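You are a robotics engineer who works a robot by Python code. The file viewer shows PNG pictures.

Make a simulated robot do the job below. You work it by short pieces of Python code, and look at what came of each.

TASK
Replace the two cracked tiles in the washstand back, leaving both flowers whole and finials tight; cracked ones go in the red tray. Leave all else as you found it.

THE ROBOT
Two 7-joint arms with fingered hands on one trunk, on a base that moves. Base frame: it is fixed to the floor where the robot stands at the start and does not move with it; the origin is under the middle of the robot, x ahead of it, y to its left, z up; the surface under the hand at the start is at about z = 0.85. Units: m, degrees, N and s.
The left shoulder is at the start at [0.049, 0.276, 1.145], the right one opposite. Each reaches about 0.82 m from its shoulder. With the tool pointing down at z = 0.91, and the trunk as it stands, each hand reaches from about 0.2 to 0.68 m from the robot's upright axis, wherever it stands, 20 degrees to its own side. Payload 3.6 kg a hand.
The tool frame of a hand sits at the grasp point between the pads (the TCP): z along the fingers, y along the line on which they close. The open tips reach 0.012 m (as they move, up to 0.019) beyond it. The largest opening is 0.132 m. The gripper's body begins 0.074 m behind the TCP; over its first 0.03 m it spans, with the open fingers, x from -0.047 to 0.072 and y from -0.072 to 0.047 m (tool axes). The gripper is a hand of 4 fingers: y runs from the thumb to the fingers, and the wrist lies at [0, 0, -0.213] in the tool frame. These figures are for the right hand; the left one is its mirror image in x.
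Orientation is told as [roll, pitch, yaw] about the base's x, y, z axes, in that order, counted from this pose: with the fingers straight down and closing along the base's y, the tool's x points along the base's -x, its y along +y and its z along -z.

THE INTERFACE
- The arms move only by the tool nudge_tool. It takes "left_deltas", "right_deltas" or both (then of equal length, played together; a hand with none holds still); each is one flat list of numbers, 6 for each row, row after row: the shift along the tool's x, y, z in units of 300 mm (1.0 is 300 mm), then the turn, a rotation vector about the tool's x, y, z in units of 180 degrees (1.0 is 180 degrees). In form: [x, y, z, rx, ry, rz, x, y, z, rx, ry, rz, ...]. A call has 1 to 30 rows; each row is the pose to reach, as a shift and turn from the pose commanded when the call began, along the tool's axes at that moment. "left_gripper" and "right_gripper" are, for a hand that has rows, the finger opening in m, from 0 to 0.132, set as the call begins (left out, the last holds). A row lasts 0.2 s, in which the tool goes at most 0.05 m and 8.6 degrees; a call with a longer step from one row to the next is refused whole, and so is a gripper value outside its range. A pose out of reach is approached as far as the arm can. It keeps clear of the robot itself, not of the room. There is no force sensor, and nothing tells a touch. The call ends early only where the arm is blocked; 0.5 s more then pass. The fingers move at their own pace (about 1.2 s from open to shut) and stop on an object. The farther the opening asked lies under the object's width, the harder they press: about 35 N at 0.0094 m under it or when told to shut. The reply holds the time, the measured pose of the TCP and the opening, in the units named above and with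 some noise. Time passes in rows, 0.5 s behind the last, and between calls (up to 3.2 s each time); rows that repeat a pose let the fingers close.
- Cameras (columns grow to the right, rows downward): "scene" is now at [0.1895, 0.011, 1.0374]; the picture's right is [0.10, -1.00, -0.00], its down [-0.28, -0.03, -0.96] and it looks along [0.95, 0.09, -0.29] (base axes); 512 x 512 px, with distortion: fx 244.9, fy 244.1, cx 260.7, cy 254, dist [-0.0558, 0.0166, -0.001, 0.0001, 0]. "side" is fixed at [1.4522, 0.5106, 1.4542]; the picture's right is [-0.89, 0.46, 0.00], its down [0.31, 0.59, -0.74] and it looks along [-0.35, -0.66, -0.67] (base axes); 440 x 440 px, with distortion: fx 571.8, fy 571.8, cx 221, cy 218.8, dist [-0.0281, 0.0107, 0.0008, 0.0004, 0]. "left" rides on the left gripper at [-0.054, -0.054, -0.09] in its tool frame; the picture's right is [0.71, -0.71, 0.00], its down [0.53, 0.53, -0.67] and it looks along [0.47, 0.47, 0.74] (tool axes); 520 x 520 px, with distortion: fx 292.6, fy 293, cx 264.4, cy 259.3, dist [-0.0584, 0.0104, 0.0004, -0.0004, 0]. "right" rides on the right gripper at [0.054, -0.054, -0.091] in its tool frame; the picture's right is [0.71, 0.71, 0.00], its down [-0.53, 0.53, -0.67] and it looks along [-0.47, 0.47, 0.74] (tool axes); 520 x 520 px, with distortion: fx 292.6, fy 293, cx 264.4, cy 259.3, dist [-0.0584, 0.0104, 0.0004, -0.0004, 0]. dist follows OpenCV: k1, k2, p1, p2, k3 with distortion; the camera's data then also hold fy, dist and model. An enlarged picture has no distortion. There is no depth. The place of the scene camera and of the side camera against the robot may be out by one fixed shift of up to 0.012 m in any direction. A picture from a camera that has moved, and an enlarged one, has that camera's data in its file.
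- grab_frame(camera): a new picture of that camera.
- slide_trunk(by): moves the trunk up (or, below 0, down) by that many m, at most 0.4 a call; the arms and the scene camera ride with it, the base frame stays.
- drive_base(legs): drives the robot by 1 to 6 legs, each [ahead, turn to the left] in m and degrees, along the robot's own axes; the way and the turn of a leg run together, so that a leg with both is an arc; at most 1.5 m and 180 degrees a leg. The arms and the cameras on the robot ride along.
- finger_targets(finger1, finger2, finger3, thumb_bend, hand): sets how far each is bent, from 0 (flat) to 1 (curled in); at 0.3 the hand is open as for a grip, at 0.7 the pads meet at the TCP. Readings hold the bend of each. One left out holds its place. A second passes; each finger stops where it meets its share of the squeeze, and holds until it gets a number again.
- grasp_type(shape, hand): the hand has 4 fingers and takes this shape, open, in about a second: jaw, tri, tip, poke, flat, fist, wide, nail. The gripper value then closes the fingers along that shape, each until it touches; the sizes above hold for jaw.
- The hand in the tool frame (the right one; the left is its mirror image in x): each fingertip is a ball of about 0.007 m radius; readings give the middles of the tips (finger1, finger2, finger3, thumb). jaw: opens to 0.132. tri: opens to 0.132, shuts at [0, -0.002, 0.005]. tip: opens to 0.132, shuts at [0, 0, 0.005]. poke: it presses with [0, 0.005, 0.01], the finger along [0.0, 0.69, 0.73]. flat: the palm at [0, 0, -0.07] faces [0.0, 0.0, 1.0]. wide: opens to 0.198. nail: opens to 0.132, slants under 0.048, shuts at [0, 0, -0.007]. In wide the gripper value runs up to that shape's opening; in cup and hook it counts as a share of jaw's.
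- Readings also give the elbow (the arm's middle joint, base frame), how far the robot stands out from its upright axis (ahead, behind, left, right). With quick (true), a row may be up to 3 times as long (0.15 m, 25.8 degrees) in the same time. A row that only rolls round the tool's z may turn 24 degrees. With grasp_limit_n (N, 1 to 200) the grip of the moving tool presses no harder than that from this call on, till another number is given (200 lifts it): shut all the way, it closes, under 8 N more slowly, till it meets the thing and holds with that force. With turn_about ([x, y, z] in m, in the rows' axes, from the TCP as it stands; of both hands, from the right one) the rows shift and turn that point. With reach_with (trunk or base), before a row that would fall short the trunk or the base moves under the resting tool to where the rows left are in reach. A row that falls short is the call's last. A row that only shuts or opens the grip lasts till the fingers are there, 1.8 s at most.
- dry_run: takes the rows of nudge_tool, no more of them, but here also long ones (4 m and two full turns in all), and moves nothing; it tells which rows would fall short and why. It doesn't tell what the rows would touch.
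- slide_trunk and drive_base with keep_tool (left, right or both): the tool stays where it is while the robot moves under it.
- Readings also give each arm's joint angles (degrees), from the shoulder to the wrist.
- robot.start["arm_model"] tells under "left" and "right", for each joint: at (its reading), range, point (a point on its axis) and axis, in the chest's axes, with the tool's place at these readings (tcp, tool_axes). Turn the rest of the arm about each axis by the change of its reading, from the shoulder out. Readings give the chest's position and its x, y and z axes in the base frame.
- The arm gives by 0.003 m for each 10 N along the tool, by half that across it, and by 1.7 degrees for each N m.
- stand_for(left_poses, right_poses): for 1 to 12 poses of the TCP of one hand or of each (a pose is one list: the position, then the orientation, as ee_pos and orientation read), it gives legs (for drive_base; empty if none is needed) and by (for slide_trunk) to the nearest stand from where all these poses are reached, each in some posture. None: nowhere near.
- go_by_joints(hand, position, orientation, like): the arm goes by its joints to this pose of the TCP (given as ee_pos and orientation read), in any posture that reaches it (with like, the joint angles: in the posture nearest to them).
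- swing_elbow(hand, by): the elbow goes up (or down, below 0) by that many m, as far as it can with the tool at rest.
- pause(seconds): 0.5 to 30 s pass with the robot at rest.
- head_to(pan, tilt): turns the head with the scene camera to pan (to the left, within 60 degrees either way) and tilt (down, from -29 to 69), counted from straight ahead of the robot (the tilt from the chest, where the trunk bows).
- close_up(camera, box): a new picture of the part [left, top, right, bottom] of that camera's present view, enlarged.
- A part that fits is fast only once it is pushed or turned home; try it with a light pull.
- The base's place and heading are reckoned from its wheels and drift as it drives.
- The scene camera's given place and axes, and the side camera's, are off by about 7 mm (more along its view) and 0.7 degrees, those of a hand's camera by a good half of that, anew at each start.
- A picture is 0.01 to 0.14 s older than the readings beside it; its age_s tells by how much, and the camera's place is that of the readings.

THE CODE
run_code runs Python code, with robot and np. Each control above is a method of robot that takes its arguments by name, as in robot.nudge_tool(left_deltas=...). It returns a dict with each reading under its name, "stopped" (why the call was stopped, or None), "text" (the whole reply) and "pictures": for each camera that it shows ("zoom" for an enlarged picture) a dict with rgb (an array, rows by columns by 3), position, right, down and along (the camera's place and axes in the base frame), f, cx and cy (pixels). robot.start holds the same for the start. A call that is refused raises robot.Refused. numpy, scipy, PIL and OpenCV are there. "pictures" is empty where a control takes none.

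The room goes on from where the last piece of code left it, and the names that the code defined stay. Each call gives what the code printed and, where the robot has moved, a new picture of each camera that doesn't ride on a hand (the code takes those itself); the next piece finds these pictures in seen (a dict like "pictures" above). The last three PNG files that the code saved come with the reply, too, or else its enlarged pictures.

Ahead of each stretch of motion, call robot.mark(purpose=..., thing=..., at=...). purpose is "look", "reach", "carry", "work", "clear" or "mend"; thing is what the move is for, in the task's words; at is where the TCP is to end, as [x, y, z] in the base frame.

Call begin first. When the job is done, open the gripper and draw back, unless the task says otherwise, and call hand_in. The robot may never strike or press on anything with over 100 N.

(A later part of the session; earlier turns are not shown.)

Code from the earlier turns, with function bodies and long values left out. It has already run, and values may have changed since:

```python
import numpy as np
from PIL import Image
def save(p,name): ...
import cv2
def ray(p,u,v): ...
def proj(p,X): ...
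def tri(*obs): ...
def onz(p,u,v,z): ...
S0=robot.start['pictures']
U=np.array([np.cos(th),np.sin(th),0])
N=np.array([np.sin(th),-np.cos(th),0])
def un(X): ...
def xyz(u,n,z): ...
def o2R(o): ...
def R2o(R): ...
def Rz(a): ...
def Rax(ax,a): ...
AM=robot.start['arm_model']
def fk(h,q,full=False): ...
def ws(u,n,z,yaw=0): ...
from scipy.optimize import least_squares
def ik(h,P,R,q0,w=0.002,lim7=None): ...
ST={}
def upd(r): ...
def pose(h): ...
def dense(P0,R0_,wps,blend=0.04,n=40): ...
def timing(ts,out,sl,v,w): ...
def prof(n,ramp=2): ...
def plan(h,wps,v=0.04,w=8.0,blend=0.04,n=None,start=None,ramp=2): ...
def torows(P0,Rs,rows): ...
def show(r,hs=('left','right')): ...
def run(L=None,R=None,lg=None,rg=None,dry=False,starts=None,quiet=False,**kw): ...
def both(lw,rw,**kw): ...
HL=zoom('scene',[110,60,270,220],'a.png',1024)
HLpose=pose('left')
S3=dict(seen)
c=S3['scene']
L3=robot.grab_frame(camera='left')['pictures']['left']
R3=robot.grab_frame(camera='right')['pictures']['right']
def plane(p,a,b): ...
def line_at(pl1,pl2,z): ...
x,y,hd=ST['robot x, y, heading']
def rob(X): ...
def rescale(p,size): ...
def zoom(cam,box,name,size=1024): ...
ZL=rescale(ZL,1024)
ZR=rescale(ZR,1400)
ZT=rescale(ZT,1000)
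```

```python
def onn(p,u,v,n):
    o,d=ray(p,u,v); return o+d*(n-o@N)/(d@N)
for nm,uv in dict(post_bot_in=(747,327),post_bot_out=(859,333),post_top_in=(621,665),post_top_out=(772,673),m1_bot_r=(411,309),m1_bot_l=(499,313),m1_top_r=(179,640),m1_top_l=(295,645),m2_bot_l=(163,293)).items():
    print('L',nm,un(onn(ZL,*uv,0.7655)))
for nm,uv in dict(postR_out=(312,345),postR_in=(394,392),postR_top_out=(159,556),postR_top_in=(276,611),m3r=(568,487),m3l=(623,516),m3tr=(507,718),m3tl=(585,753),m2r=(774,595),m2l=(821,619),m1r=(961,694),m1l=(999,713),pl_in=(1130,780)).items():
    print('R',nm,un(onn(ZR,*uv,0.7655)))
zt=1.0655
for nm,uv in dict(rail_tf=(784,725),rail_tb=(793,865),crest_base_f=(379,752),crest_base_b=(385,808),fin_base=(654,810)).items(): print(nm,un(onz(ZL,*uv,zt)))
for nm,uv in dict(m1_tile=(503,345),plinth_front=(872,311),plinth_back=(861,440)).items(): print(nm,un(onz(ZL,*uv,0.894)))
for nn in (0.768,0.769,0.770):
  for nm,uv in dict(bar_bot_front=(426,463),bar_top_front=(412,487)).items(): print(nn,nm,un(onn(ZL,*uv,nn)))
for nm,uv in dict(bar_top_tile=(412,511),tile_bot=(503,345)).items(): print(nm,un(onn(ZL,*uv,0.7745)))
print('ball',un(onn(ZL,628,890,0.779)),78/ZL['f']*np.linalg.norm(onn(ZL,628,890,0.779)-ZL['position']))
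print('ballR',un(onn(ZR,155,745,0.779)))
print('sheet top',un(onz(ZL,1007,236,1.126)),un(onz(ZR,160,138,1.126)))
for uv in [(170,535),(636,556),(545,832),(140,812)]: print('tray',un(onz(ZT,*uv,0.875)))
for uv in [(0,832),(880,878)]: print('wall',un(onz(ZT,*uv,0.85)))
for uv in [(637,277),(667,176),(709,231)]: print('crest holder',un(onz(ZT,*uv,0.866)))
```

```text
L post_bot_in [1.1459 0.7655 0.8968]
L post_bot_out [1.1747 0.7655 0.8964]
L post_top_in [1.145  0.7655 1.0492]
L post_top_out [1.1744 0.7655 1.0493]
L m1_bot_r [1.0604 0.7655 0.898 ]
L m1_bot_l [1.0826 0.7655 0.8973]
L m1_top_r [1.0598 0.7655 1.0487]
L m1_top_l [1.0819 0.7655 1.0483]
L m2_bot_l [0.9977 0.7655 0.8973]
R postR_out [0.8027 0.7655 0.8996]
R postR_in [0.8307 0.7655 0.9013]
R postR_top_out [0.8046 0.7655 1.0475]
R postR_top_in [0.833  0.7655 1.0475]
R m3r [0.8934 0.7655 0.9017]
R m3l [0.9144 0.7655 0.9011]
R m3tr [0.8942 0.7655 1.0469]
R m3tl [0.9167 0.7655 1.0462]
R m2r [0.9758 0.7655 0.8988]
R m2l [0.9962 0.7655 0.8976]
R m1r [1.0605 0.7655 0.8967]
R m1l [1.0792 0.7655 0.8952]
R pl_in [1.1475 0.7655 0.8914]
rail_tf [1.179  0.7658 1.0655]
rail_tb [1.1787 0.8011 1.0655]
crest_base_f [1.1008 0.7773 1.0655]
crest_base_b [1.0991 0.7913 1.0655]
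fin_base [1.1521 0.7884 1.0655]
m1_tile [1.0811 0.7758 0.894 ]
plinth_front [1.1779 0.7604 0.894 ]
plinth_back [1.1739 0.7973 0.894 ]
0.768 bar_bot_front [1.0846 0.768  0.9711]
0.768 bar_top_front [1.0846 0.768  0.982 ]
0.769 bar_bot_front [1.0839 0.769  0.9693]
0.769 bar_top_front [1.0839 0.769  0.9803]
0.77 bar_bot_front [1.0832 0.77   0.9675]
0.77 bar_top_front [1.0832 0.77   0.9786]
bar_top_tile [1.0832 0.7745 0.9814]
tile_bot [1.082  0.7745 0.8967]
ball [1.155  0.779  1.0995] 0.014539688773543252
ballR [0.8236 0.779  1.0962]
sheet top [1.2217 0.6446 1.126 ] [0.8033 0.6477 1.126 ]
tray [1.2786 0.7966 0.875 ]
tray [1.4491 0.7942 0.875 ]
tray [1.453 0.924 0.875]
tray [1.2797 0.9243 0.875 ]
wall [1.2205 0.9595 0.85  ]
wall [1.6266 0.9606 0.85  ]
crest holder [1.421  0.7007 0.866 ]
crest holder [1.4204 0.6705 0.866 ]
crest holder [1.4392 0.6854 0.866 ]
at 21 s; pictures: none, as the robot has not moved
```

```python
P,R=pose('left')
def totool(p,u,v,z,hp):
    o,d=ray(p,u,v); P,R=hp; o=R.T@(o-P); d=R.T@d; return o+d*(z-o[2])/d[2]
print(R.T@(L3['position']-P))
for uv in [(70,495),(110,468),(150,447),(200,438),(260,444),(320,455),(380,459),(430,458),(480,470),(515,490)]:
    print(uv,[ (lambda X:(round(X[0],4),round(X[1],4),round(np.hypot(X[0],X[1]),4)))(totool(L3,*uv,z,(P,R))) for z in (-0.074,-0.078)])
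# calibrate scene camera offset on the fingertips in HL
HLs=rescale(HL,1024); Ph,Rh=HLpose
tips=np.array([[-0.0734,0.0001,0.0053],[-0.0003,0.0728,0.0057],[0.0735,0.0006,0.0055],[-0.0001,-0.0728,0.0059]])
obs=np.array([(765,955),(845,900),(392,895),(128,948)])
def res(t):
    q=dict(HLs); q['position']=HLs['position']+t[:3]; return (proj(q,Ph+tips@Rh.T)-obs).ravel()
s=least_squares(res,np.zeros(3)); print(s.x,res(s.x))
q=dict(HLs); q['position']=HLs['position']+s.x
im=q['rgb'].copy()
for z,rad,col in [(-0.074,0.044,(255,0,0)),(-0.084,0.044,(255,255,0)),(-0.114,0.036,(0,255,0))]:
    a_=np.linspace(0,2*np.pi,60); pts=proj(q,Ph+np.stack([rad*np.cos(a_),rad*np.sin(a_),z+0*a_],1)@Rh.T)
    cv2.polylines(im,[pts.astype(np.int32)],True,col,1)
Image.fromarray(im).save('a.png'); HLc=q
# thumb joints in its plane x=0
def inplane(q,uv,nrm,hp):
    o,d=ray(q,*uv); P,R=hp; o=R.T@(o-P); d=R.T@d; nrm=np.array(nrm,float); return o-d*(o@nrm)/(d@nrm)
for nm,uv in dict(base=(315,455),j2=(190,675),j3=(147,852),padtop=(128,885),end=(128,1008)).items(): print(nm,inplane(q,uv,[1,0,0],HLpose))
```

```text
[-0.0534 -0.054  -0.0913]
(70, 495) [(np.float64(-0.0116), np.float64(0.0861), np.float64(0.0869)), (np.float64(-0.0213), np.float64(0.0538), np.float64(0.0578))]
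(110, 468) [(np.float64(-0.0202), np.float64(0.0338), np.float64(0.0394)), (np.float64(-0.0279), np.float64(0.0135), np.float64(0.031))]
(150, 447) [(np.float64(-0.0228), np.float64(0.0094), np.float64(0.0246)), (np.float64(-0.0298), np.float64(-0.0052), np.float64(0.0303))]
(200, 438) [(np.float64(-0.0194), np.float64(-0.003), np.float64(0.0196)), (np.float64(-0.0272), np.float64(-0.0148), np.float64(0.031))]
(260, 444) [(np.float64(-0.0091), np.float64(-0.0084), np.float64(0.0124)), (np.float64(-0.0193), np.float64(-0.019), np.float64(0.0271))]
(320, 455) [(np.float64(0.0056), np.float64(-0.0117), np.float64(0.013)), (np.float64(-0.008), np.float64(-0.0215), np.float64(0.0229))]
(380, 459) [(np.float64(0.0187), np.float64(-0.0187), np.float64(0.0264)), (np.float64(0.002), np.float64(-0.0268), np.float64(0.0269))]
(430, 458) [(np.float64(0.0274), np.float64(-0.0266), np.float64(0.0382)), (np.float64(0.0087), np.float64(-0.0329), np.float64(0.0341))]
(480, 470) [(np.float64(0.0514), np.float64(-0.0303), np.float64(0.0596)), (np.float64(0.0272), np.float64(-0.0358), np.float64(0.0449))]
(515, 490) [(np.float64(0.0965), np.float64(-0.0283), np.float64(0.1006)), (np.float64(0.0619), np.float64(-0.0342), np.float64(0.0707))]
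[ 0.0074  0.009  -0.0188] [ 3.0681 -5.8859 -2.7491  3.2171 -1.7738  4.5045  0.0989  0.5065]
base [ 0.     -0.0341 -0.0708]
j2 [ 0.     -0.0578 -0.0361]
j3 [ 0.     -0.0679 -0.009 ]
padtop [ 0.     -0.0714 -0.004 ]
end [ 0.     -0.0741  0.0153]
at 21 s; pictures: a.png
```

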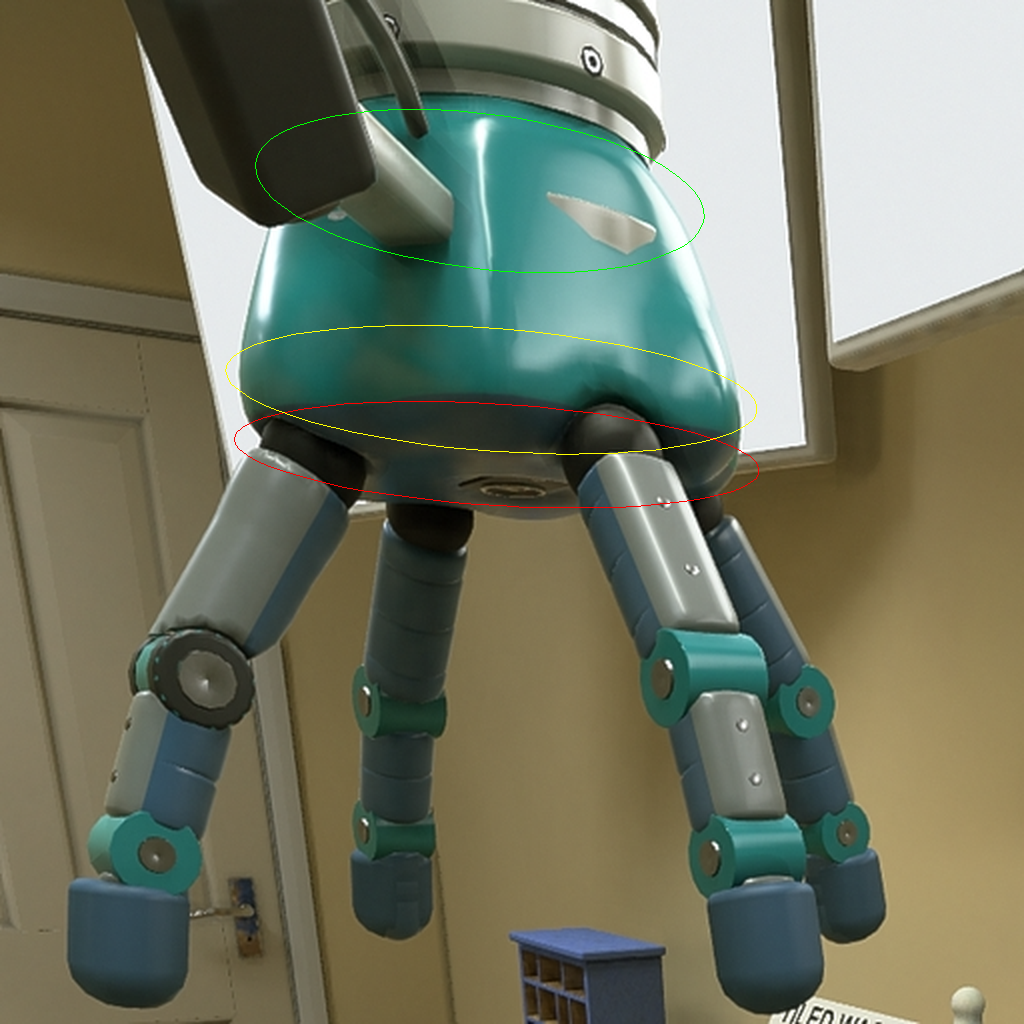

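```python
ZE=zoom('right',[420,0,520,100],'a.png',800)
ZK=zoom('left',[250,0,520,140],'b.png',1400)
ZS=zoom('scene',[80,180,240,340],'c.png',1024)
```

```text
at 21 s; pictures: a.png, b.png, c.png
```

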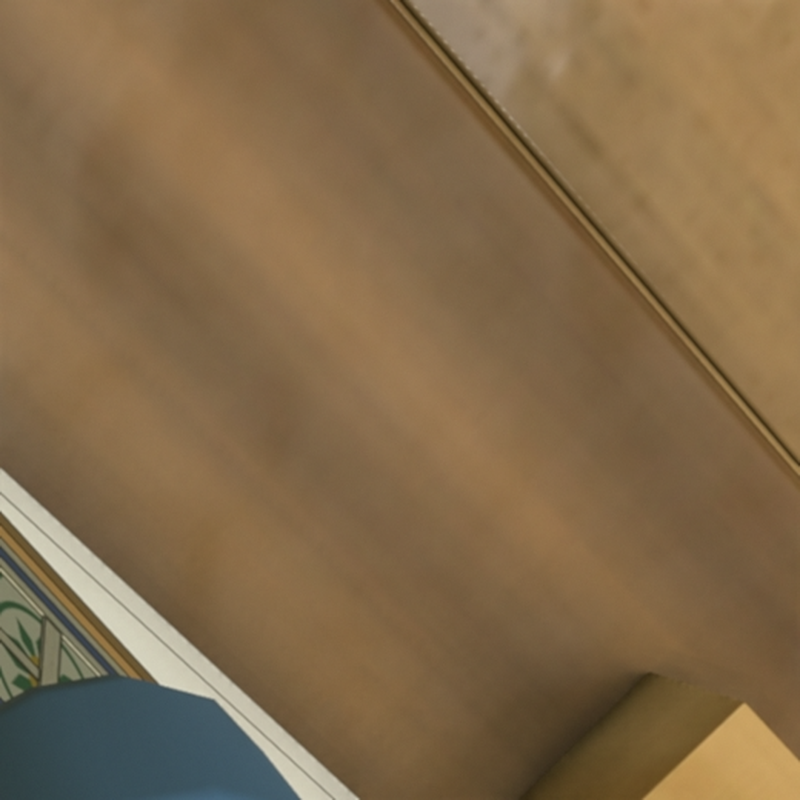

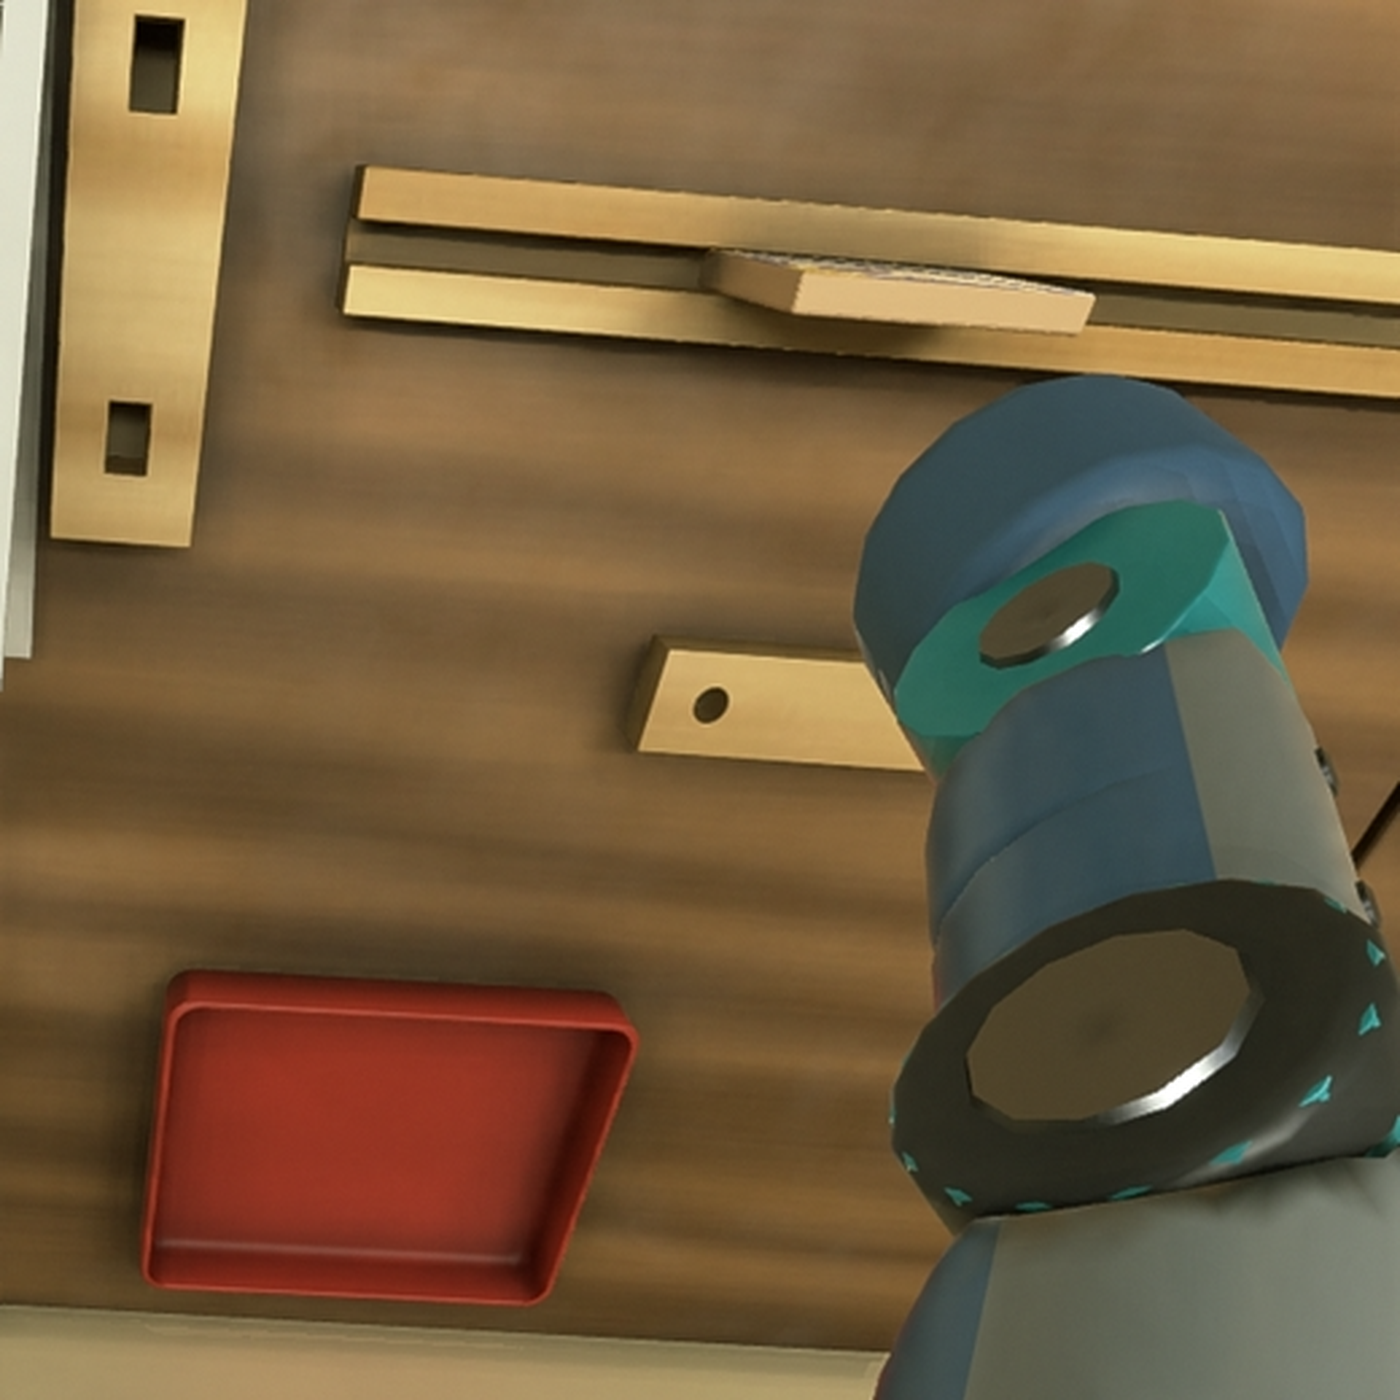

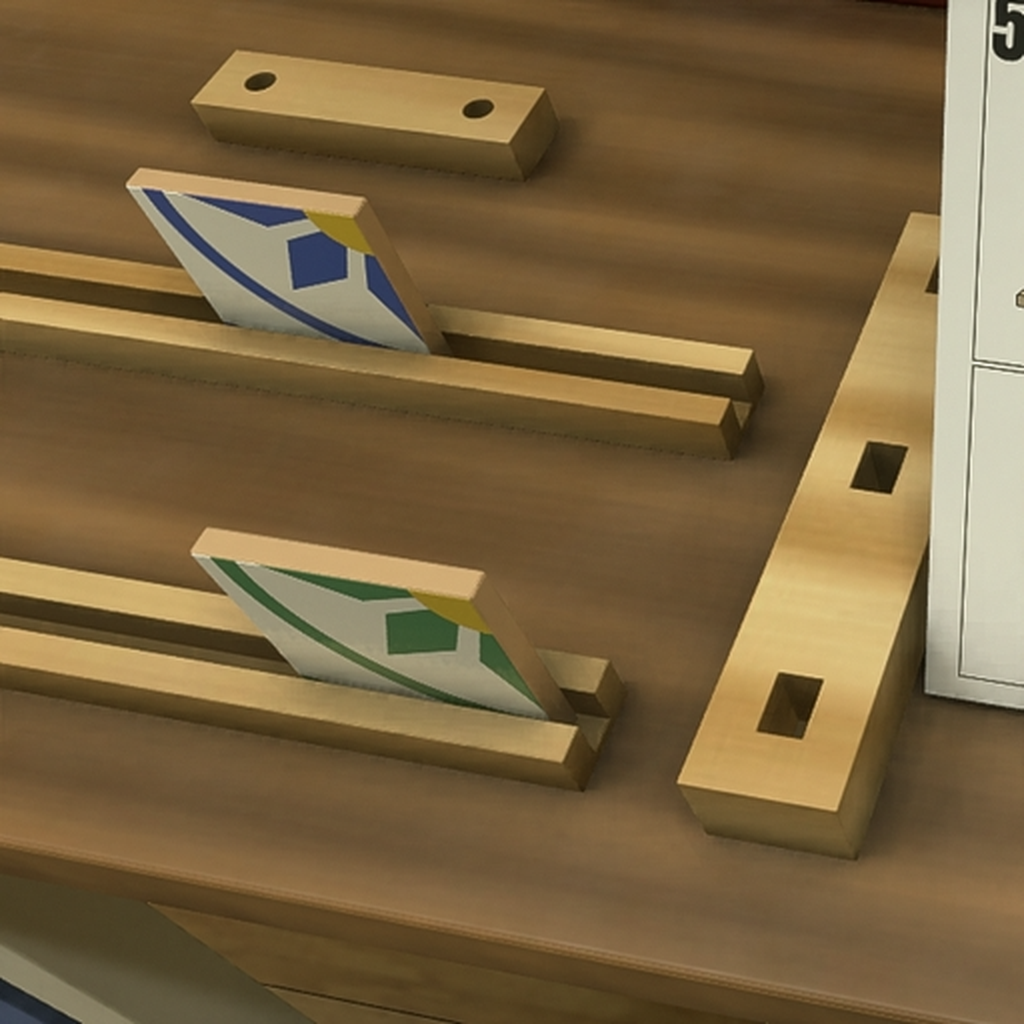

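```python
for uv in [(395,0),(800,472),(650,673),(0,465)]: print('edge',un(onz(ZE,*uv,0.85)))
for nm,k,s_ in [('blue tr front',(801,270),(356,216)),('blue tl front',(1095,294),(127,186)),('rack2 fr',(365,167),(731,398)),('rack2 br',(343,314),(752,350)),('hole',(711,705),(478,108)),('mh',(190,547),(911,213))]:
    X,e=tri((ZK,*k),(ZS,*s_)); print(nm,un(X),e)
for uv in [(801,270),(1095,294),(793,314),(1082,335)]: print('blue top',un(onz(ZK,*uv,0.92)))
for uv in [(365,167),(358,217),(350,265),(343,314)]: print('rack2',un(onz(ZK,*uv,0.864)))
for uv in [(191,552),(474,598),(485,570)]: print('green top',un(onz(ZS,*uv,0.932)))
for uv in [(127,186),(356,216),(365,197)]: print('blue top',un(onz(ZS,*uv,0.932)))
# stand test
def T(u,n,z): return xyz(u,n,z)
def Rt(yaw,lean=0,lean_u=0):
    # yaw counted from facing the table; lean>0: the wrist leans toward the wall
    return Rax(N,lean_u)@Rax(U,lean)@o2R([0,0,-50.2+yaw])
print(Rt(90,28)[:,2]@N, Rt(90,28)[:,1]@N)
def test(ur,nr,phi,zc,tasks,h='left'):
    Rb=Rz(-50.2-phi); c0=T(ur,nr,zc); q=[90,42,-69,89,-83,95,0]; out=[]
    for nm,P,R in tasks:
        q1,e,ea=ik(h,Rb.T@(P-c0),Rb.T@R,q,lim7=500)
        _,_,pts=fk(h,q1,True); el=un(Rb@pts[3]+c0)
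        print(f'{nm:10s}',np.round(q1),round(e,4),round(ea,1),'elbow',np.round(el,2))
tasks=[('finL',T(1.16,.78,1.10),Rt(0)),('finR',T(.818,.78,1.10),Rt(0)),('rail',T(.99,.78,1.065),Rt(45)),
('bay3 low',T(.945,.79,.965),Rt(90,28)),('bay3 hi',T(.945,.79,1.14),Rt(90,28)),('bay1 low',T(1.114,.79,.965),Rt(90,28)),('bay1 hi',T(1.114,.79,1.14),Rt(90,28)),
('green',T(1.38,.48,.915),Rt(90,28)),('green v',T(1.38,.47,.915),Rt(45)),('blue',T(1.46,.60,.915),Rt(90,28)),('rack far',T(1.55,.59,.915),Rt(45)),('tray',T(1.36,.84,.88),Rt(90,-45)),('strip',T(1.04,.46,.87),Rt(45)),('behind',T(.99,.885,.87),Rt(45))]
for st in [(0.97,0.225,35,1.32),(1.0,0.24,25,1.30)]:
    print(st); test(*st,tasks)
```

```text
edge [1.0765 0.4189 0.85  ]
edge [1.2078 0.4193 0.85  ]
edge [1.2167 0.4536 0.85  ]
edge [1.0716 0.4986 0.85  ]
blue tr front [1.3864 0.5751 0.9499] [0.0033, 0.0033]
blue tl front [1.453  0.575  0.9503] [0.0028, 0.0028]
rack2 fr [1.2915 0.5657 0.9049] [0.0066, 0.0066]
rack2 br [1.2952 0.5934 0.8945] [0.0045, 0.0045]
hole [1.4201 0.6778 0.9006] [0.0041, 0.0041]
mh [1.2604 0.6455 0.9073] [0.0054, 0.0054]
blue top [1.4016 0.5748 0.92  ]
blue top [1.4731 0.5749 0.92  ]
blue top [1.4031 0.583  0.92  ]
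blue top [1.4743 0.5828 0.92  ]
rack2 [1.3039 0.5634 0.864 ]
rack2 [1.304  0.5734 0.864 ]
rack2 [1.3038 0.5834 0.864 ]
rack2 [1.3039 0.5939 0.864 ]
green top [1.3805 0.4778 0.932 ]
green top [1.3086 0.4776 0.932 ]
green top [1.3096 0.4854 0.932 ]
blue top [1.4714 0.5926 0.932 ]
blue top [1.3998 0.5926 0.932 ]
blue top [1.4013 0.6005 0.932 ]
-0.4694715627858909 -0.8829475928589271
(0.97, 0.225, 35, 1.32)
finL       [ 69. 102. -83. 117. -83.  70. -27.] 0.0 0.0 elbow [1.39 0.63 1.41]
finR       [ 81.  42. -74.  75. -90.  86.  -6.] 0.0 0.0 elbow [1.1  0.72 1.33]
rail       [ 68.  71. -74. 105. -91.  78.  38.] 0.0 0.0 elbow [1.27 0.72 1.34]
bay3 low   [ 61.  45. -71.  55. -74.  89.  53.] 0.0 0.0 elbow [1.16 0.72 1.24]
bay3 hi    [ 74.  57. -67.  69. -65. 102.  65.] 0.0 0.0 elbow [1.19 0.73 1.33]
bay1 low   [ 53.  70. -76.  75. -68.  83.  44.] 0.0 0.0 elbow [1.29 0.7  1.28]
bay1 hi    [ 69.  84. -74.  86. -60.  98.  52.] 0.0 0.0 elbow [1.32 0.69 1.37]
green      [  34.  107. -119.  122.  -84.   27.   35.] 0.0 0.0 elbow [1.43 0.59 1.39]
green v    [ -66.  101.  -23.  133. -164.   30.   61.] 0.013 5.2 elbow [1.47 0.54 1.38]
blue       [  34.  104. -112.   93.  -49.   44.   -3.] 0.0 0.0 elbow [1.43 0.6  1.37]
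rack far   [  31.  108. -132.   94. -145.  -18.   43.] 0.0 0.0 elbow [1.44 0.58 1.4 ]
tray       [ -26.   33.   22.   96. -153.   40.   19.] 0.0 0.0 elbow [1.4  0.41 1.09]
strip      [  48.   44. -107.  135. -148.   77.  102.] 0.0 0.0 elbow [1.2  0.68 1.17]
behind     [ 56.  46. -77.  53. -94.  63.   8.] 0.0 0.0 elbow [1.17 0.71 1.22]
(1.0, 0.24, 25, 1.3)
finL       [ 72.  81. -73. 109. -85.  81. -22.] 0.0 0.0 elbow [1.41 0.65 1.35]
finR       [ 89.  19. -75.  50. -89.  89. -17.] 0.0 0.0 elbow [1.08 0.67 1.32]
rail       [ 76.  51. -74.  92. -91.  84.  35.] 0.0 0.0 elbow [1.27 0.7  1.31]
bay3 low   [ 73.  18. -71.  24. -79.  96.  42.] 0.0 0.0 elbow [1.11 0.67 1.23]
bay3 hi    [ 84.  33. -67.  45. -70. 109.  58.] 0.0 0.0 elbow [1.16 0.7  1.32]
bay1 low   [ 62.  52. -74.  65. -74.  91.  46.] 0.0 0.0 elbow [1.3  0.69 1.24]
bay1 hi    [ 76.  62. -69.  75. -64. 106.  56.] 0.0 0.0 elbow [1.33 0.69 1.33]
green      [  42.  104. -109.  129.  -92.   44.   48.] 0.0 0.0 elbow [1.51 0.54 1.36]
green v    [ -35.  109.  -45.  144. -164.   36.   61.] 0.0 0.0 elbow [1.52 0.5  1.38]
blue       [  44.  101. -103.  100.  -67.   56.   16.] 0.0 0.0 elbow [1.5  0.55 1.35]
rack far   [  48.  115. -123.  105.  -64.   17.  -47.] 0.0 0.0 elbow [1.52 0.49 1.4 ]
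tray       [ -14.   53.   -7.  100. -164.   42.   51.] 0.0 0.0 elbow [1.49 0.44 1.11]
strip      [  56.   33. -103.  129. -137.   79.   96.] 0.0 0.0 elbow [1.23 0.66 1.16]
behind     [ 66.  21. -78.  26. -93.  67.  -4.] 0.0 0.0 elbow [1.14 0.67 1.2 ]
at 21 s; pictures: none, as the robot has not moved
```

```python
ZA=zoom('scene',[0,400,256,512],'a.png',1400)
ZB=zoom('scene',[210,400,400,512],'b.png',1400)
```

```text
at 21 s; pictures: a.png, b.png
```

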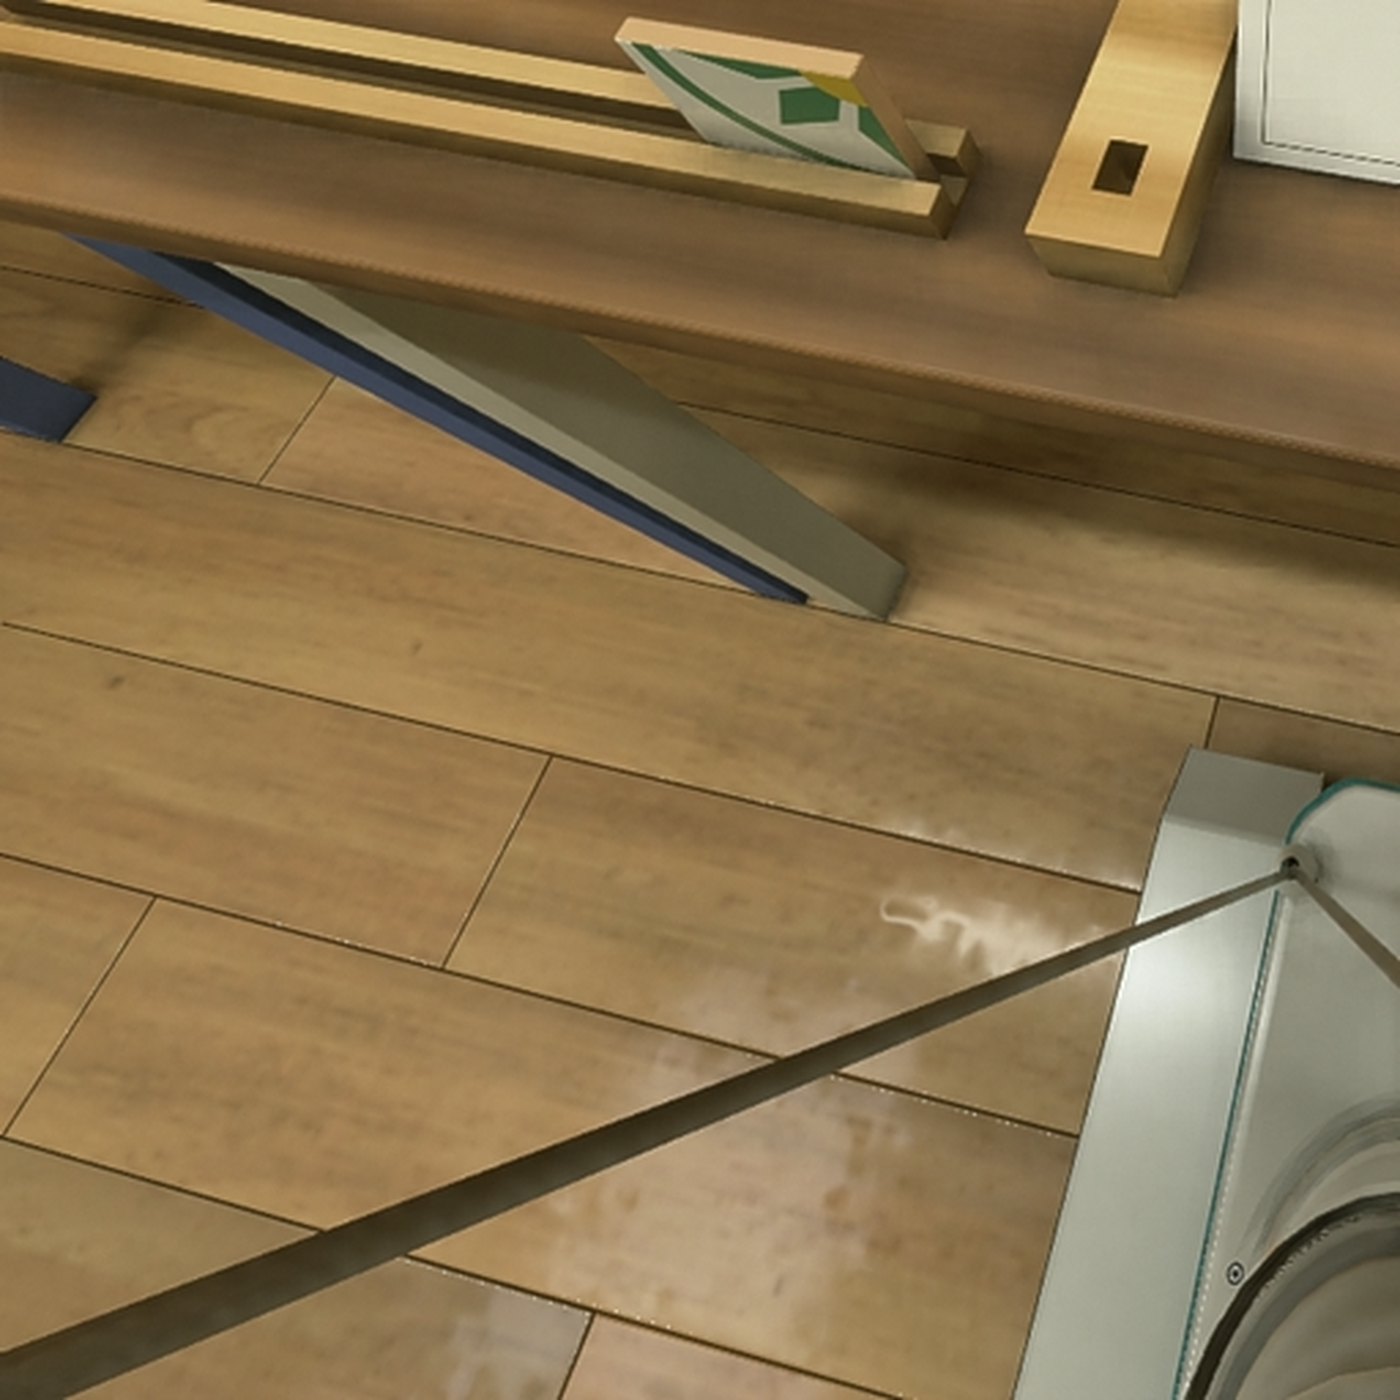

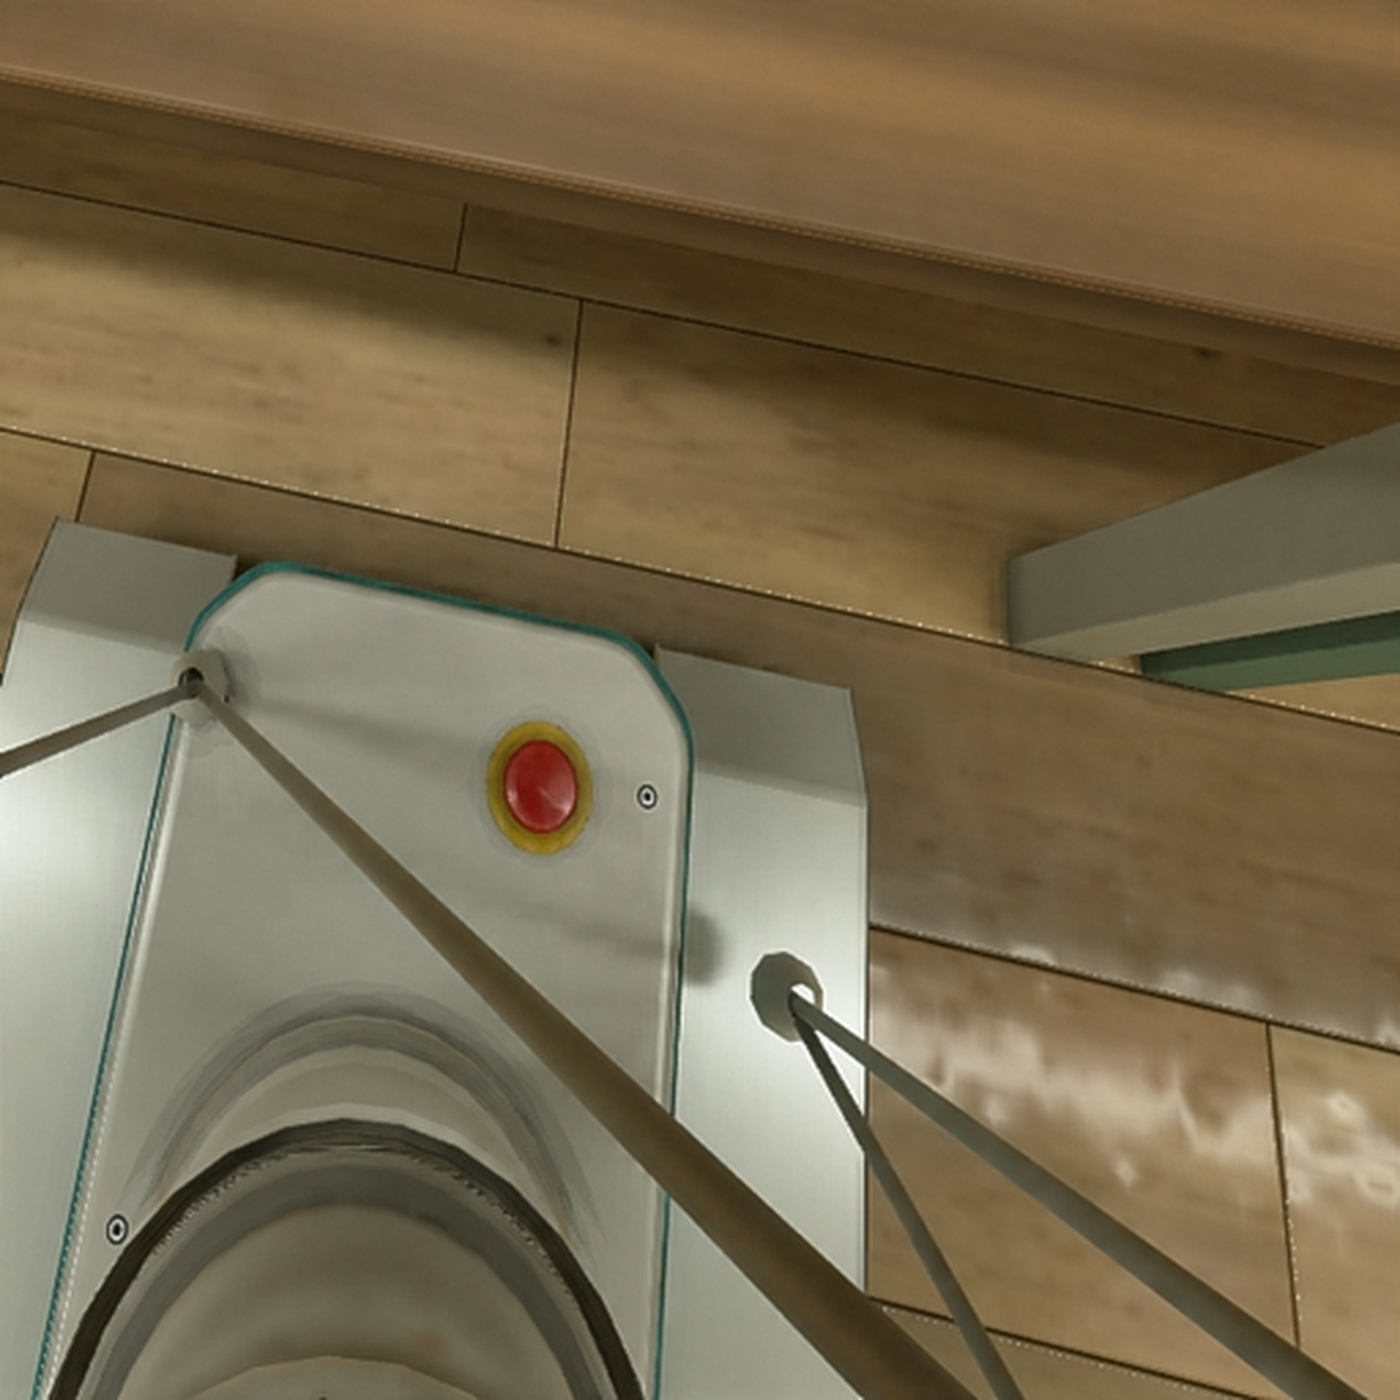

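```python
def rod(p,e1,e2,anchor_uv,za=0.27):
    n1,_=plane(p,*e1); n2,_=plane(p,*e2)
    d=np.cross(n1,n2); d/=np.linalg.norm(d); d*=np.sign(d[2])
    A=onz(p,*anchor_uv,za)
    return [rob(A+d*(z-A[2])/d[2]) for z in (za,0.6,0.84,1.0,1.2)]
print(rod(ZA,((1130,929),(0,1352)),((1130,947),(62,1400)),(1292,866)))
print(rod(ZB,((250,757),(865,1400)),((283,755),(980,1400)),(192,682)))
print('base',[rob(onz(ZB,*uv,0.14)) for uv in [(57,519),(850,690)]],'leg',un(onz(ZB,1008,647,0.012)),un(onz(ZA,886,622,0.012)))
print('column',rob(onz(ZB,360,1120,0.55)),rob(onz(ZB,360,1120,0.7)))
```

```text
[array([0.1963, 0.105 , 0.27  ]), array([0.1648, 0.1141, 0.6   ]), array([0.1419, 0.1207, 0.84  ]), array([0.1267, 0.125 , 1.    ]), array([0.1076, 0.1305, 1.2   ])]
[array([0.1953, 0.1055, 0.27  ]), array([0.1625, 0.0327, 0.6   ]), array([ 0.1387, -0.0203,  0.84  ]), array([ 0.1228, -0.0556,  1.    ]), array([ 0.1029, -0.0998,  1.2   ])]
base [array([0.2578, 0.2071, 0.14  ]), array([ 0.2546, -0.2178,  0.14  ])] leg [0.7687 0.4576 0.012 ] [1.6204 0.4631 0.012 ]
column [0.0944 0.0079 0.55  ] [0.1097 0.0096 0.7   ]
at 21 s; pictures: none, as the robot has not moved
```

```python
tasks=[('finL',T(1.16,.78,1.10),Rt(0)),('finR',T(.818,.78,1.10),Rt(0)),('rail',T(.99,.78,1.065),Rt(45)),
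('bay3 low',T(.945,.79,.965),Rt(90,28)),('bay3 hi',T(.945,.79,1.14),Rt(90,28)),('bay1 low',T(1.114,.79,.965),Rt(90,28)),('bay1 hi',T(1.114,.79,1.14),Rt(90,28)),
('green',T(1.347,.474,.918),Rt(90,28)),('green v',T(1.347,.464,.915),Rt(45)),('green v hi',T(1.347,.464,1.05),Rt(45)),('blue',T(1.438,.59,.918),Rt(90,28)),('blue v',T(1.438,.58,.918),Rt(45)),('rack2 near',T(1.345,.58,.915),Rt(45)),('rack far',T(1.53,.58,.915),Rt(45)),('tray',T(1.36,.84,.88),Rt(90,-45)),('strip',T(1.04,.46,.87),Rt(45)),('behind',T(.99,.885,.87),Rt(45))]
for st in [(0.96,0.21,38,1.372),(0.96,0.21,32,1.35)]:
    print(st); test(*st,tasks)
```

```text
(0.96, 0.21, 38, 1.372)
finL       [ 63. 103. -88. 114. -86.  60. -29.] 0.0 0.0 elbow [1.37 0.63 1.45]
finR       [ 74.  46. -76.  77. -93.  81.  -7.] 0.0 0.0 elbow [1.1  0.72 1.36]
rail       [ 62.  74. -77. 103. -95.  71.  36.] 0.0 0.0 elbow [1.25 0.71 1.37]
bay3 low   [ 56.  44. -71.  47. -75.  86.  46.] 0.0 0.0 elbow [1.13 0.7  1.27]
bay3 hi    [ 68.  60. -69.  69. -67.  97.  60.] 0.0 0.0 elbow [1.18 0.72 1.36]
bay1 low   [ 46.  68. -75.  67. -68.  79.  37.] 0.0 0.0 elbow [1.26 0.7  1.31]
bay1 hi    [ 63.  86. -77.  84. -60.  92.  46.] 0.0 0.0 elbow [1.3  0.69 1.41]
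green      [  24.   97. -113.  116.  -87.   21.   43.] 0.0 0.0 elbow [1.4  0.62 1.39]
green v    [ -66.   80.  -20.  128. -164.   34.   46.] 0.0002 0.1 elbow [1.48 0.46 1.38]
green v hi [  55.  145. -147.  144. -140.   21.   16.] 0.0069 2.0 elbow [1.43 0.42 1.54]
blue       [  20.   96. -104.   87.  -43.   39.   -6.] 0.0 0.0 elbow [1.4  0.62 1.38]
blue v     [ -43.  101.  -45.  106. -140.    4.   39.] 0.0 0.0 elbow [1.44 0.56 1.42]
rack2 near [  12.  102.  -97.  120. -164.   19.   70.] 0.0 0.0 elbow [1.41 0.6  1.41]
rack far   [  17.   98. -125.   88. -118.  -21.   23.] 0.0 0.0 elbow [1.41 0.6  1.39]
tray       [ -25.   33.   22.   82. -149.   29.   13.] 0.0 0.0 elbow [1.37 0.42 1.13]
strip      [  41.   47. -108.  126. -154.   70.  100.] 0.0 0.0 elbow [1.2  0.67 1.21]
behind     [ 51.  41. -76.  38. -91.  58.  -2.] 0.0 0.0 elbow [1.13 0.69 1.24]
(0.96, 0.21, 32, 1.35)
finL       [ 65.  94. -81. 110. -85.  69. -29.] 0.0 0.0 elbow [1.38 0.62 1.42]
finR       [ 79.  37. -75.  67. -91.  84. -12.] 0.0 0.0 elbow [1.09 0.69 1.34]
rail       [ 67.  65. -76.  97. -93.  76.  33.] 0.0 0.0 elbow [1.26 0.69 1.35]
bay3 low   [ 63.  33. -71.  34. -77.  91.  41.] 0.0 0.0 elbow [1.11 0.68 1.25]
bay3 hi    [ 74.  49. -69.  58. -69. 103.  57.] 0.0 0.0 elbow [1.16 0.7  1.34]
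bay1 low   [ 53.  60. -74.  61. -72.  86.  37.] 0.0 0.0 elbow [1.27 0.68 1.28]
bay1 hi    [ 67.  76. -73.  77. -64.  99.  47.] 0.0 0.0 elbow [1.3  0.68 1.38]
green      [  33.   99. -111.  120.  -88.   32.   44.] 0.0 0.0 elbow [1.43 0.57 1.38]
green v    [ -54.   94.  -30.  133. -164.   34.   55.] 0.0 0.0 elbow [1.49 0.48 1.38]
green v hi [  61.  147. -136.  144. -112.   31.   -8.] 0.0171 4.6 elbow [1.46 0.36 1.5 ]
blue       [  31.   97. -103.   89.  -55.   47.    3.] 0.0 0.0 elbow [1.43 0.58 1.37]
blue v     [  30.  107. -114.  110. -118.    6.   17.] 0.0 0.0 elbow [1.44 0.55 1.42]
rack2 near [  31.  103. -106.  123. -141.   23.   46.] 0.0 0.0 elbow [1.44 0.56 1.4 ]
rack far   [  48.  101. -147.   91. -140.  -15.   41.] 0.0 0.0 elbow [1.43 0.57 1.4 ]
tray       [ -20.   43.    8.   84. -155.   31.   30.] 0.0 0.0 elbow [1.41 0.42 1.14]
strip      [  45.   45. -105.  128. -148.   72.   94.] 0.0 0.0 elbow [1.23 0.65 1.19]
behind     [ 58.  30. -76.  24. -90.  62. -10.] 0.0 0.0 elbow [1.11 0.66 1.22]
at 21 s; pictures: none, as the robot has not moved
```

```python
rng=np.random.default_rng(0)
def best(ur,nr,phi,zc,tasks,h='left',k=10):
    Rb=Rz(-50.2-phi); c0=T(ur,nr,zc); m=AM[h]; lo=np.array(m['range'])[:,0]; hi=np.array(m['range'])[:,1]
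    for nm,P,R in tasks:
        sols=[]
        for q0 in [[70,50,-70,80,-85,80,0],[40,90,-100,110,-90,40,0],[0,60,-40,110,-120,50,0],[-30,50,0,110,-140,50,0],[-40,70,-20,110,-150,40,0],[20,80,-70,110,-120,40,0]]:
            q1,e,ea=ik(h,Rb.T@(P-c0),Rb.T@R,q0,lim7=500)
            if e<1e-3 and ea<.3:
                mg=min(np.min(q1[:6]-lo[:6]),np.min(hi[:6]-q1[:6]),abs(q1[5]))
                el=un(Rb@fk(h,q1,True)[2][3]+c0); sols.append((round(mg),np.round(q1).astype(int).tolist(),np.round(el,2).tolist()))
        sols.sort(reverse=True); print(f'{nm:10s}',sols[:2])
tk=[t for t in tasks if t[0] in('green','green v','green v hi','blue','blue v','rack2 near','rack far','tray')]
for st in [(0.96,0.21,38,1.372),(0.965,0.21,30,1.35)]:
    print(st); best(*st,tk)
```

```text
(0.96, 0.21, 38, 1.372)
green      [(28, [-30, 94, -49, 116, -92, 36, 43], [1.44, 0.56, 1.38]), (27, [-1, 98, -83, 117, -90, 27, 44], [1.42, 0.59, 1.39])]
green v    [(0, [-66, 80, -20, 128, -164, 34, 46], [1.48, 0.46, 1.38]), (0, [-66, 80, -20, 128, -164, 34, 46], [1.48, 0.46, 1.38])]
green v hi []
blue       [(45, [-7, 96, -70, 86, -54, 45, 1], [1.42, 0.59, 1.38]), (40, [18, 96, -101, 87, -44, 40, -5], [1.4, 0.61, 1.38])]
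blue v     [(8, [23, 103, -120, 107, -64, -8, -33], [1.41, 0.6, 1.42]), (5, [-45, 101, -42, 106, -134, 5, 34], [1.44, 0.56, 1.42])]
rack2 near [(19, [-32, 99, -46, 119, -145, 23, 48], [1.43, 0.57, 1.4]), (13, [-53, 89, -18, 118, -132, 31, 27], [1.46, 0.52, 1.39])]
rack far   [(21, [14, 98, -122, 88, -120, -21, 24], [1.41, 0.6, 1.39]), (20, [12, 98, -119, 88, -121, -20, 25], [1.41, 0.6, 1.39])]
tray       [(38, [20, 83, -99, 83, -36, -38, -12], [1.37, 0.63, 1.31]), (11, [-27, 39, 15, 82, -153, 26, 26], [1.39, 0.43, 1.15])]
(0.965, 0.21, 30, 1.35)
green      [(26, [-40, 80, -15, 118, -100, 67, 43], [1.5, 0.44, 1.31]), (25, [-20, 94, -44, 119, -93, 50, 45], [1.48, 0.51, 1.35])]
green v    [(7, [-59, 86, -16, 133, -151, 41, 36], [1.51, 0.42, 1.36]), (2, [-64, 56, 4, 132, -140, 60, 1], [1.51, 0.29, 1.29])]
green v hi []
blue       [(52, [7, 95, -69, 89, -66, 56, 11], [1.46, 0.54, 1.36]), (51, [27, 96, -94, 89, -60, 51, 8], [1.45, 0.56, 1.37])]
blue v     [(14, [-21, 106, -55, 111, -106, 14, 5], [1.47, 0.52, 1.41]), (14, [-52, 57, 18, 109, -117, 66, -25], [1.5, 0.33, 1.26])]
rack2 near [(24, [-42, 86, -13, 120, -122, 46, 14], [1.5, 0.46, 1.34]), (22, [-19, 99, -45, 122, -126, 33, 28], [1.47, 0.52, 1.38])]
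rack far   [(15, [-51, 53, 27, 92, -111, 67, -46], [1.5, 0.32, 1.25]), (13, [-25, 104, -59, 94, -30, 13, -75], [1.47, 0.51, 1.4])]
tray       [(8, [-17, 43, 6, 84, -156, 32, 30], [1.41, 0.42, 1.13]), (0, [-17, 55, -9, 84, -164, 27, 55], [1.44, 0.45, 1.17])]
at 21 s; pictures: none, as the robot has not moved
```

```python
def test(ur,nr,phi,zc,tasks,h='right',q=[90,50,-70,89,-83,90,0]):
    Rb=Rz(-50.2-phi); c0=T(ur,nr,zc)
    for nm,P,R in tasks:
        q1,e,ea=ik(h,Rb.T@(P-c0),Rb.T@R,q,lim7=500)
        _,_,pts=fk(h,q1,True); el=un(Rb@pts[3]+c0); w=pts[5]
        print(f'{nm:10s}',np.round(q1),round(e,4),round(ea,1),'elbow',np.round(el,2),'wrist(rob)',np.round(w,2))
for st in [(1.166,0.243,-35,1.372),(1.14,0.243,-38,1.34)]:
    print(st); test(*st,tasks)
```

```text
(1.166, 0.243, -35, 1.372)
finL       [  70.   69.  -78.  106.  -93.   76. -183.] 0.0 0.0 elbow [0.88 0.74 1.39] wrist(rob) [ 0.44 -0.31 -0.06]
finR       [  65.  118. -102.  113.  -80.   53. -232.] 0.0 0.0 elbow [0.7  0.58 1.48] wrist(rob) [ 0.24 -0.59 -0.06]
rail       [ 61.  94. -87. 117. -94.  60. 117.] 0.0 0.0 elbow [0.76 0.68 1.43] wrist(rob) [ 0.34 -0.45 -0.09]
bay3 low   [ 46.  75. -81.  75. -66.  74.  34.] 0.0 0.0 elbow [0.81 0.7  1.33] wrist(rob) [ 0.4  -0.55 -0.22]
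bay3 hi    [ 65.  93. -84.  92. -60.  88.  42.] 0.0 0.0 elbow [0.77 0.68 1.43] wrist(rob) [ 0.4  -0.55 -0.04]
bay1 low   [ 54.  54. -76.  66. -72.  80.  50.] 0.0 0.0 elbow [0.91 0.73 1.29] wrist(rob) [ 0.5  -0.41 -0.22]
bay1 hi    [ 68.  70. -74.  84. -63.  92.  61.] 0.0 0.0 elbow [0.88 0.74 1.38] wrist(rob) [ 0.5  -0.41 -0.04]
green      [ 56.  17. -84.  80. -92.  64. 102.] 0.0 0.0 elbow [1.09 0.66 1.21] wrist(rob) [ 0.37 -0.04 -0.27]
green v    [  65.    8.  -97.   90. -118.   70.  181.] 0.0 0.0 elbow [1.14 0.64 1.24] wrist(rob) [ 0.28  0.02 -0.24]
green v hi [  79.   15.  -87.  106. -105.   79.  188.] 0.0 0.0 elbow [1.15 0.67 1.32] wrist(rob) [ 0.28  0.02 -0.11]
blue       [ 68.  -9. -85.  11. -67.  74.  59.] 0.0039 1.2 elbow [1.2  0.56 1.24] wrist(rob) [ 0.52 -0.04 -0.26]
blue v     [  69.    2.  -90.   54. -104.   67.  149.] 0.0 0.0 elbow [1.18 0.61 1.25] wrist(rob) [ 0.43  0.03 -0.24]
rack2 near [  64.   19.  -92.   84. -113.   67.  163.] 0.0 0.0 elbow [1.1  0.68 1.25] wrist(rob) [ 0.38 -0.05 -0.24]
rack far   [ 72. -21. -88.  11. -95.  60. 127.] 0.0215 5.7 elbow [1.24 0.5  1.26] wrist(rob) [ 0.45  0.08 -0.24]
tray       [  63.    3. -111.   32. -137.   54.  116.] 0.0 0.0 elbow [1.15 0.61 1.22] wrist(rob) [ 0.48 -0.1  -0.34]
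strip      [  38.   47. -113.  130. -162.   72.  192.] 0.0 0.0 elbow [0.89 0.68 1.2 ] wrist(rob) [ 0.11 -0.23 -0.29]
behind     [ 43.  61. -80.  63. -90.  50.  89.] 0.0 0.0 elbow [0.86 0.71 1.27] wrist(rob) [ 0.43 -0.51 -0.29]
(1.14, 0.243, -38, 1.34)
finL       [  72.   71.  -77.  108.  -90.   79. -180.] 0.0 0.0 elbow [0.88 0.75 1.37] wrist(rob) [ 0.44 -0.31 -0.03]
finR       [  70.  124. -101.  118.  -80.   58. -229.] 0.0 0.0 elbow [0.68 0.57 1.46] wrist(rob) [ 0.22 -0.58 -0.03]
rail       [ 64.  98. -86. 121. -91.  63. 120.] 0.0 0.0 elbow [0.75 0.68 1.41] wrist(rob) [ 0.33 -0.45 -0.06]
bay3 low   [ 49.  81. -83.  83. -64.  73.  39.] 0.0 0.0 elbow [0.79 0.72 1.33] wrist(rob) [ 0.39 -0.55 -0.19]
bay3 hi    [ 68.  97. -84.  96. -57.  90.  45.] 0.0 0.0 elbow [0.76 0.69 1.42] wrist(rob) [ 0.39 -0.55 -0.01]
bay1 low   [ 55.  59. -76.  73. -70.  80.  55.] 0.0 0.0 elbow [0.9  0.74 1.28] wrist(rob) [ 0.49 -0.42 -0.19]
bay1 hi    [ 70.  73. -73.  86. -61.  94.  65.] 0.0 0.0 elbow [0.87 0.75 1.37] wrist(rob) [ 0.49 -0.42 -0.01]
green      [ 59.  18. -82.  82. -91.  65. 106.] 0.0 0.0 elbow [1.09 0.67 1.19] wrist(rob) [ 0.39 -0.04 -0.23]
green v    [  69.    9.  -94.   91. -113.   72.  183.] 0.0 0.0 elbow [1.15 0.65 1.23] wrist(rob) [ 0.3   0.03 -0.21]
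green v hi [  83.   16.  -84.  105. -100.   81.  188.] 0.0 0.0 elbow [1.15 0.67 1.31] wrist(rob) [ 0.3   0.03 -0.08]
blue       [ 71.  -7. -82.  11. -67.  77.  61.] 0.0012 0.4 elbow [1.2  0.57 1.23] wrist(rob) [ 0.53 -0.04 -0.23]
blue v     [  72.    4.  -88.   55. -102.   69.  150.] 0.0 0.0 elbow [1.17 0.62 1.24] wrist(rob) [ 0.45  0.03 -0.21]
rack2 near [  68.   21.  -90.   86. -110.   70.  165.] 0.0 0.0 elbow [1.1  0.69 1.24] wrist(rob) [ 0.39 -0.05 -0.21]
rack far   [ 76. -19. -88.  11. -91.  63. 128.] 0.0208 5.7 elbow [1.23 0.51 1.24] wrist(rob) [ 0.47  0.07 -0.21]
tray       [  67.    9. -109.   42. -136.   60.  118.] 0.0 0.0 elbow [1.14 0.64 1.21] wrist(rob) [ 0.49 -0.1  -0.31]
strip      [  43.   46. -113.  135. -158.   77.  199.] 0.0 0.0 elbow [0.91 0.7  1.17] wrist(rob) [ 0.11 -0.21 -0.26]
behind     [ 45.  68. -82.  73. -91.  50.  97.] 0.0 0.0 elbow [0.83 0.73 1.27] wrist(rob) [ 0.41 -0.51 -0.26]
at 21 s; pictures: none, as the robot has not moved
```

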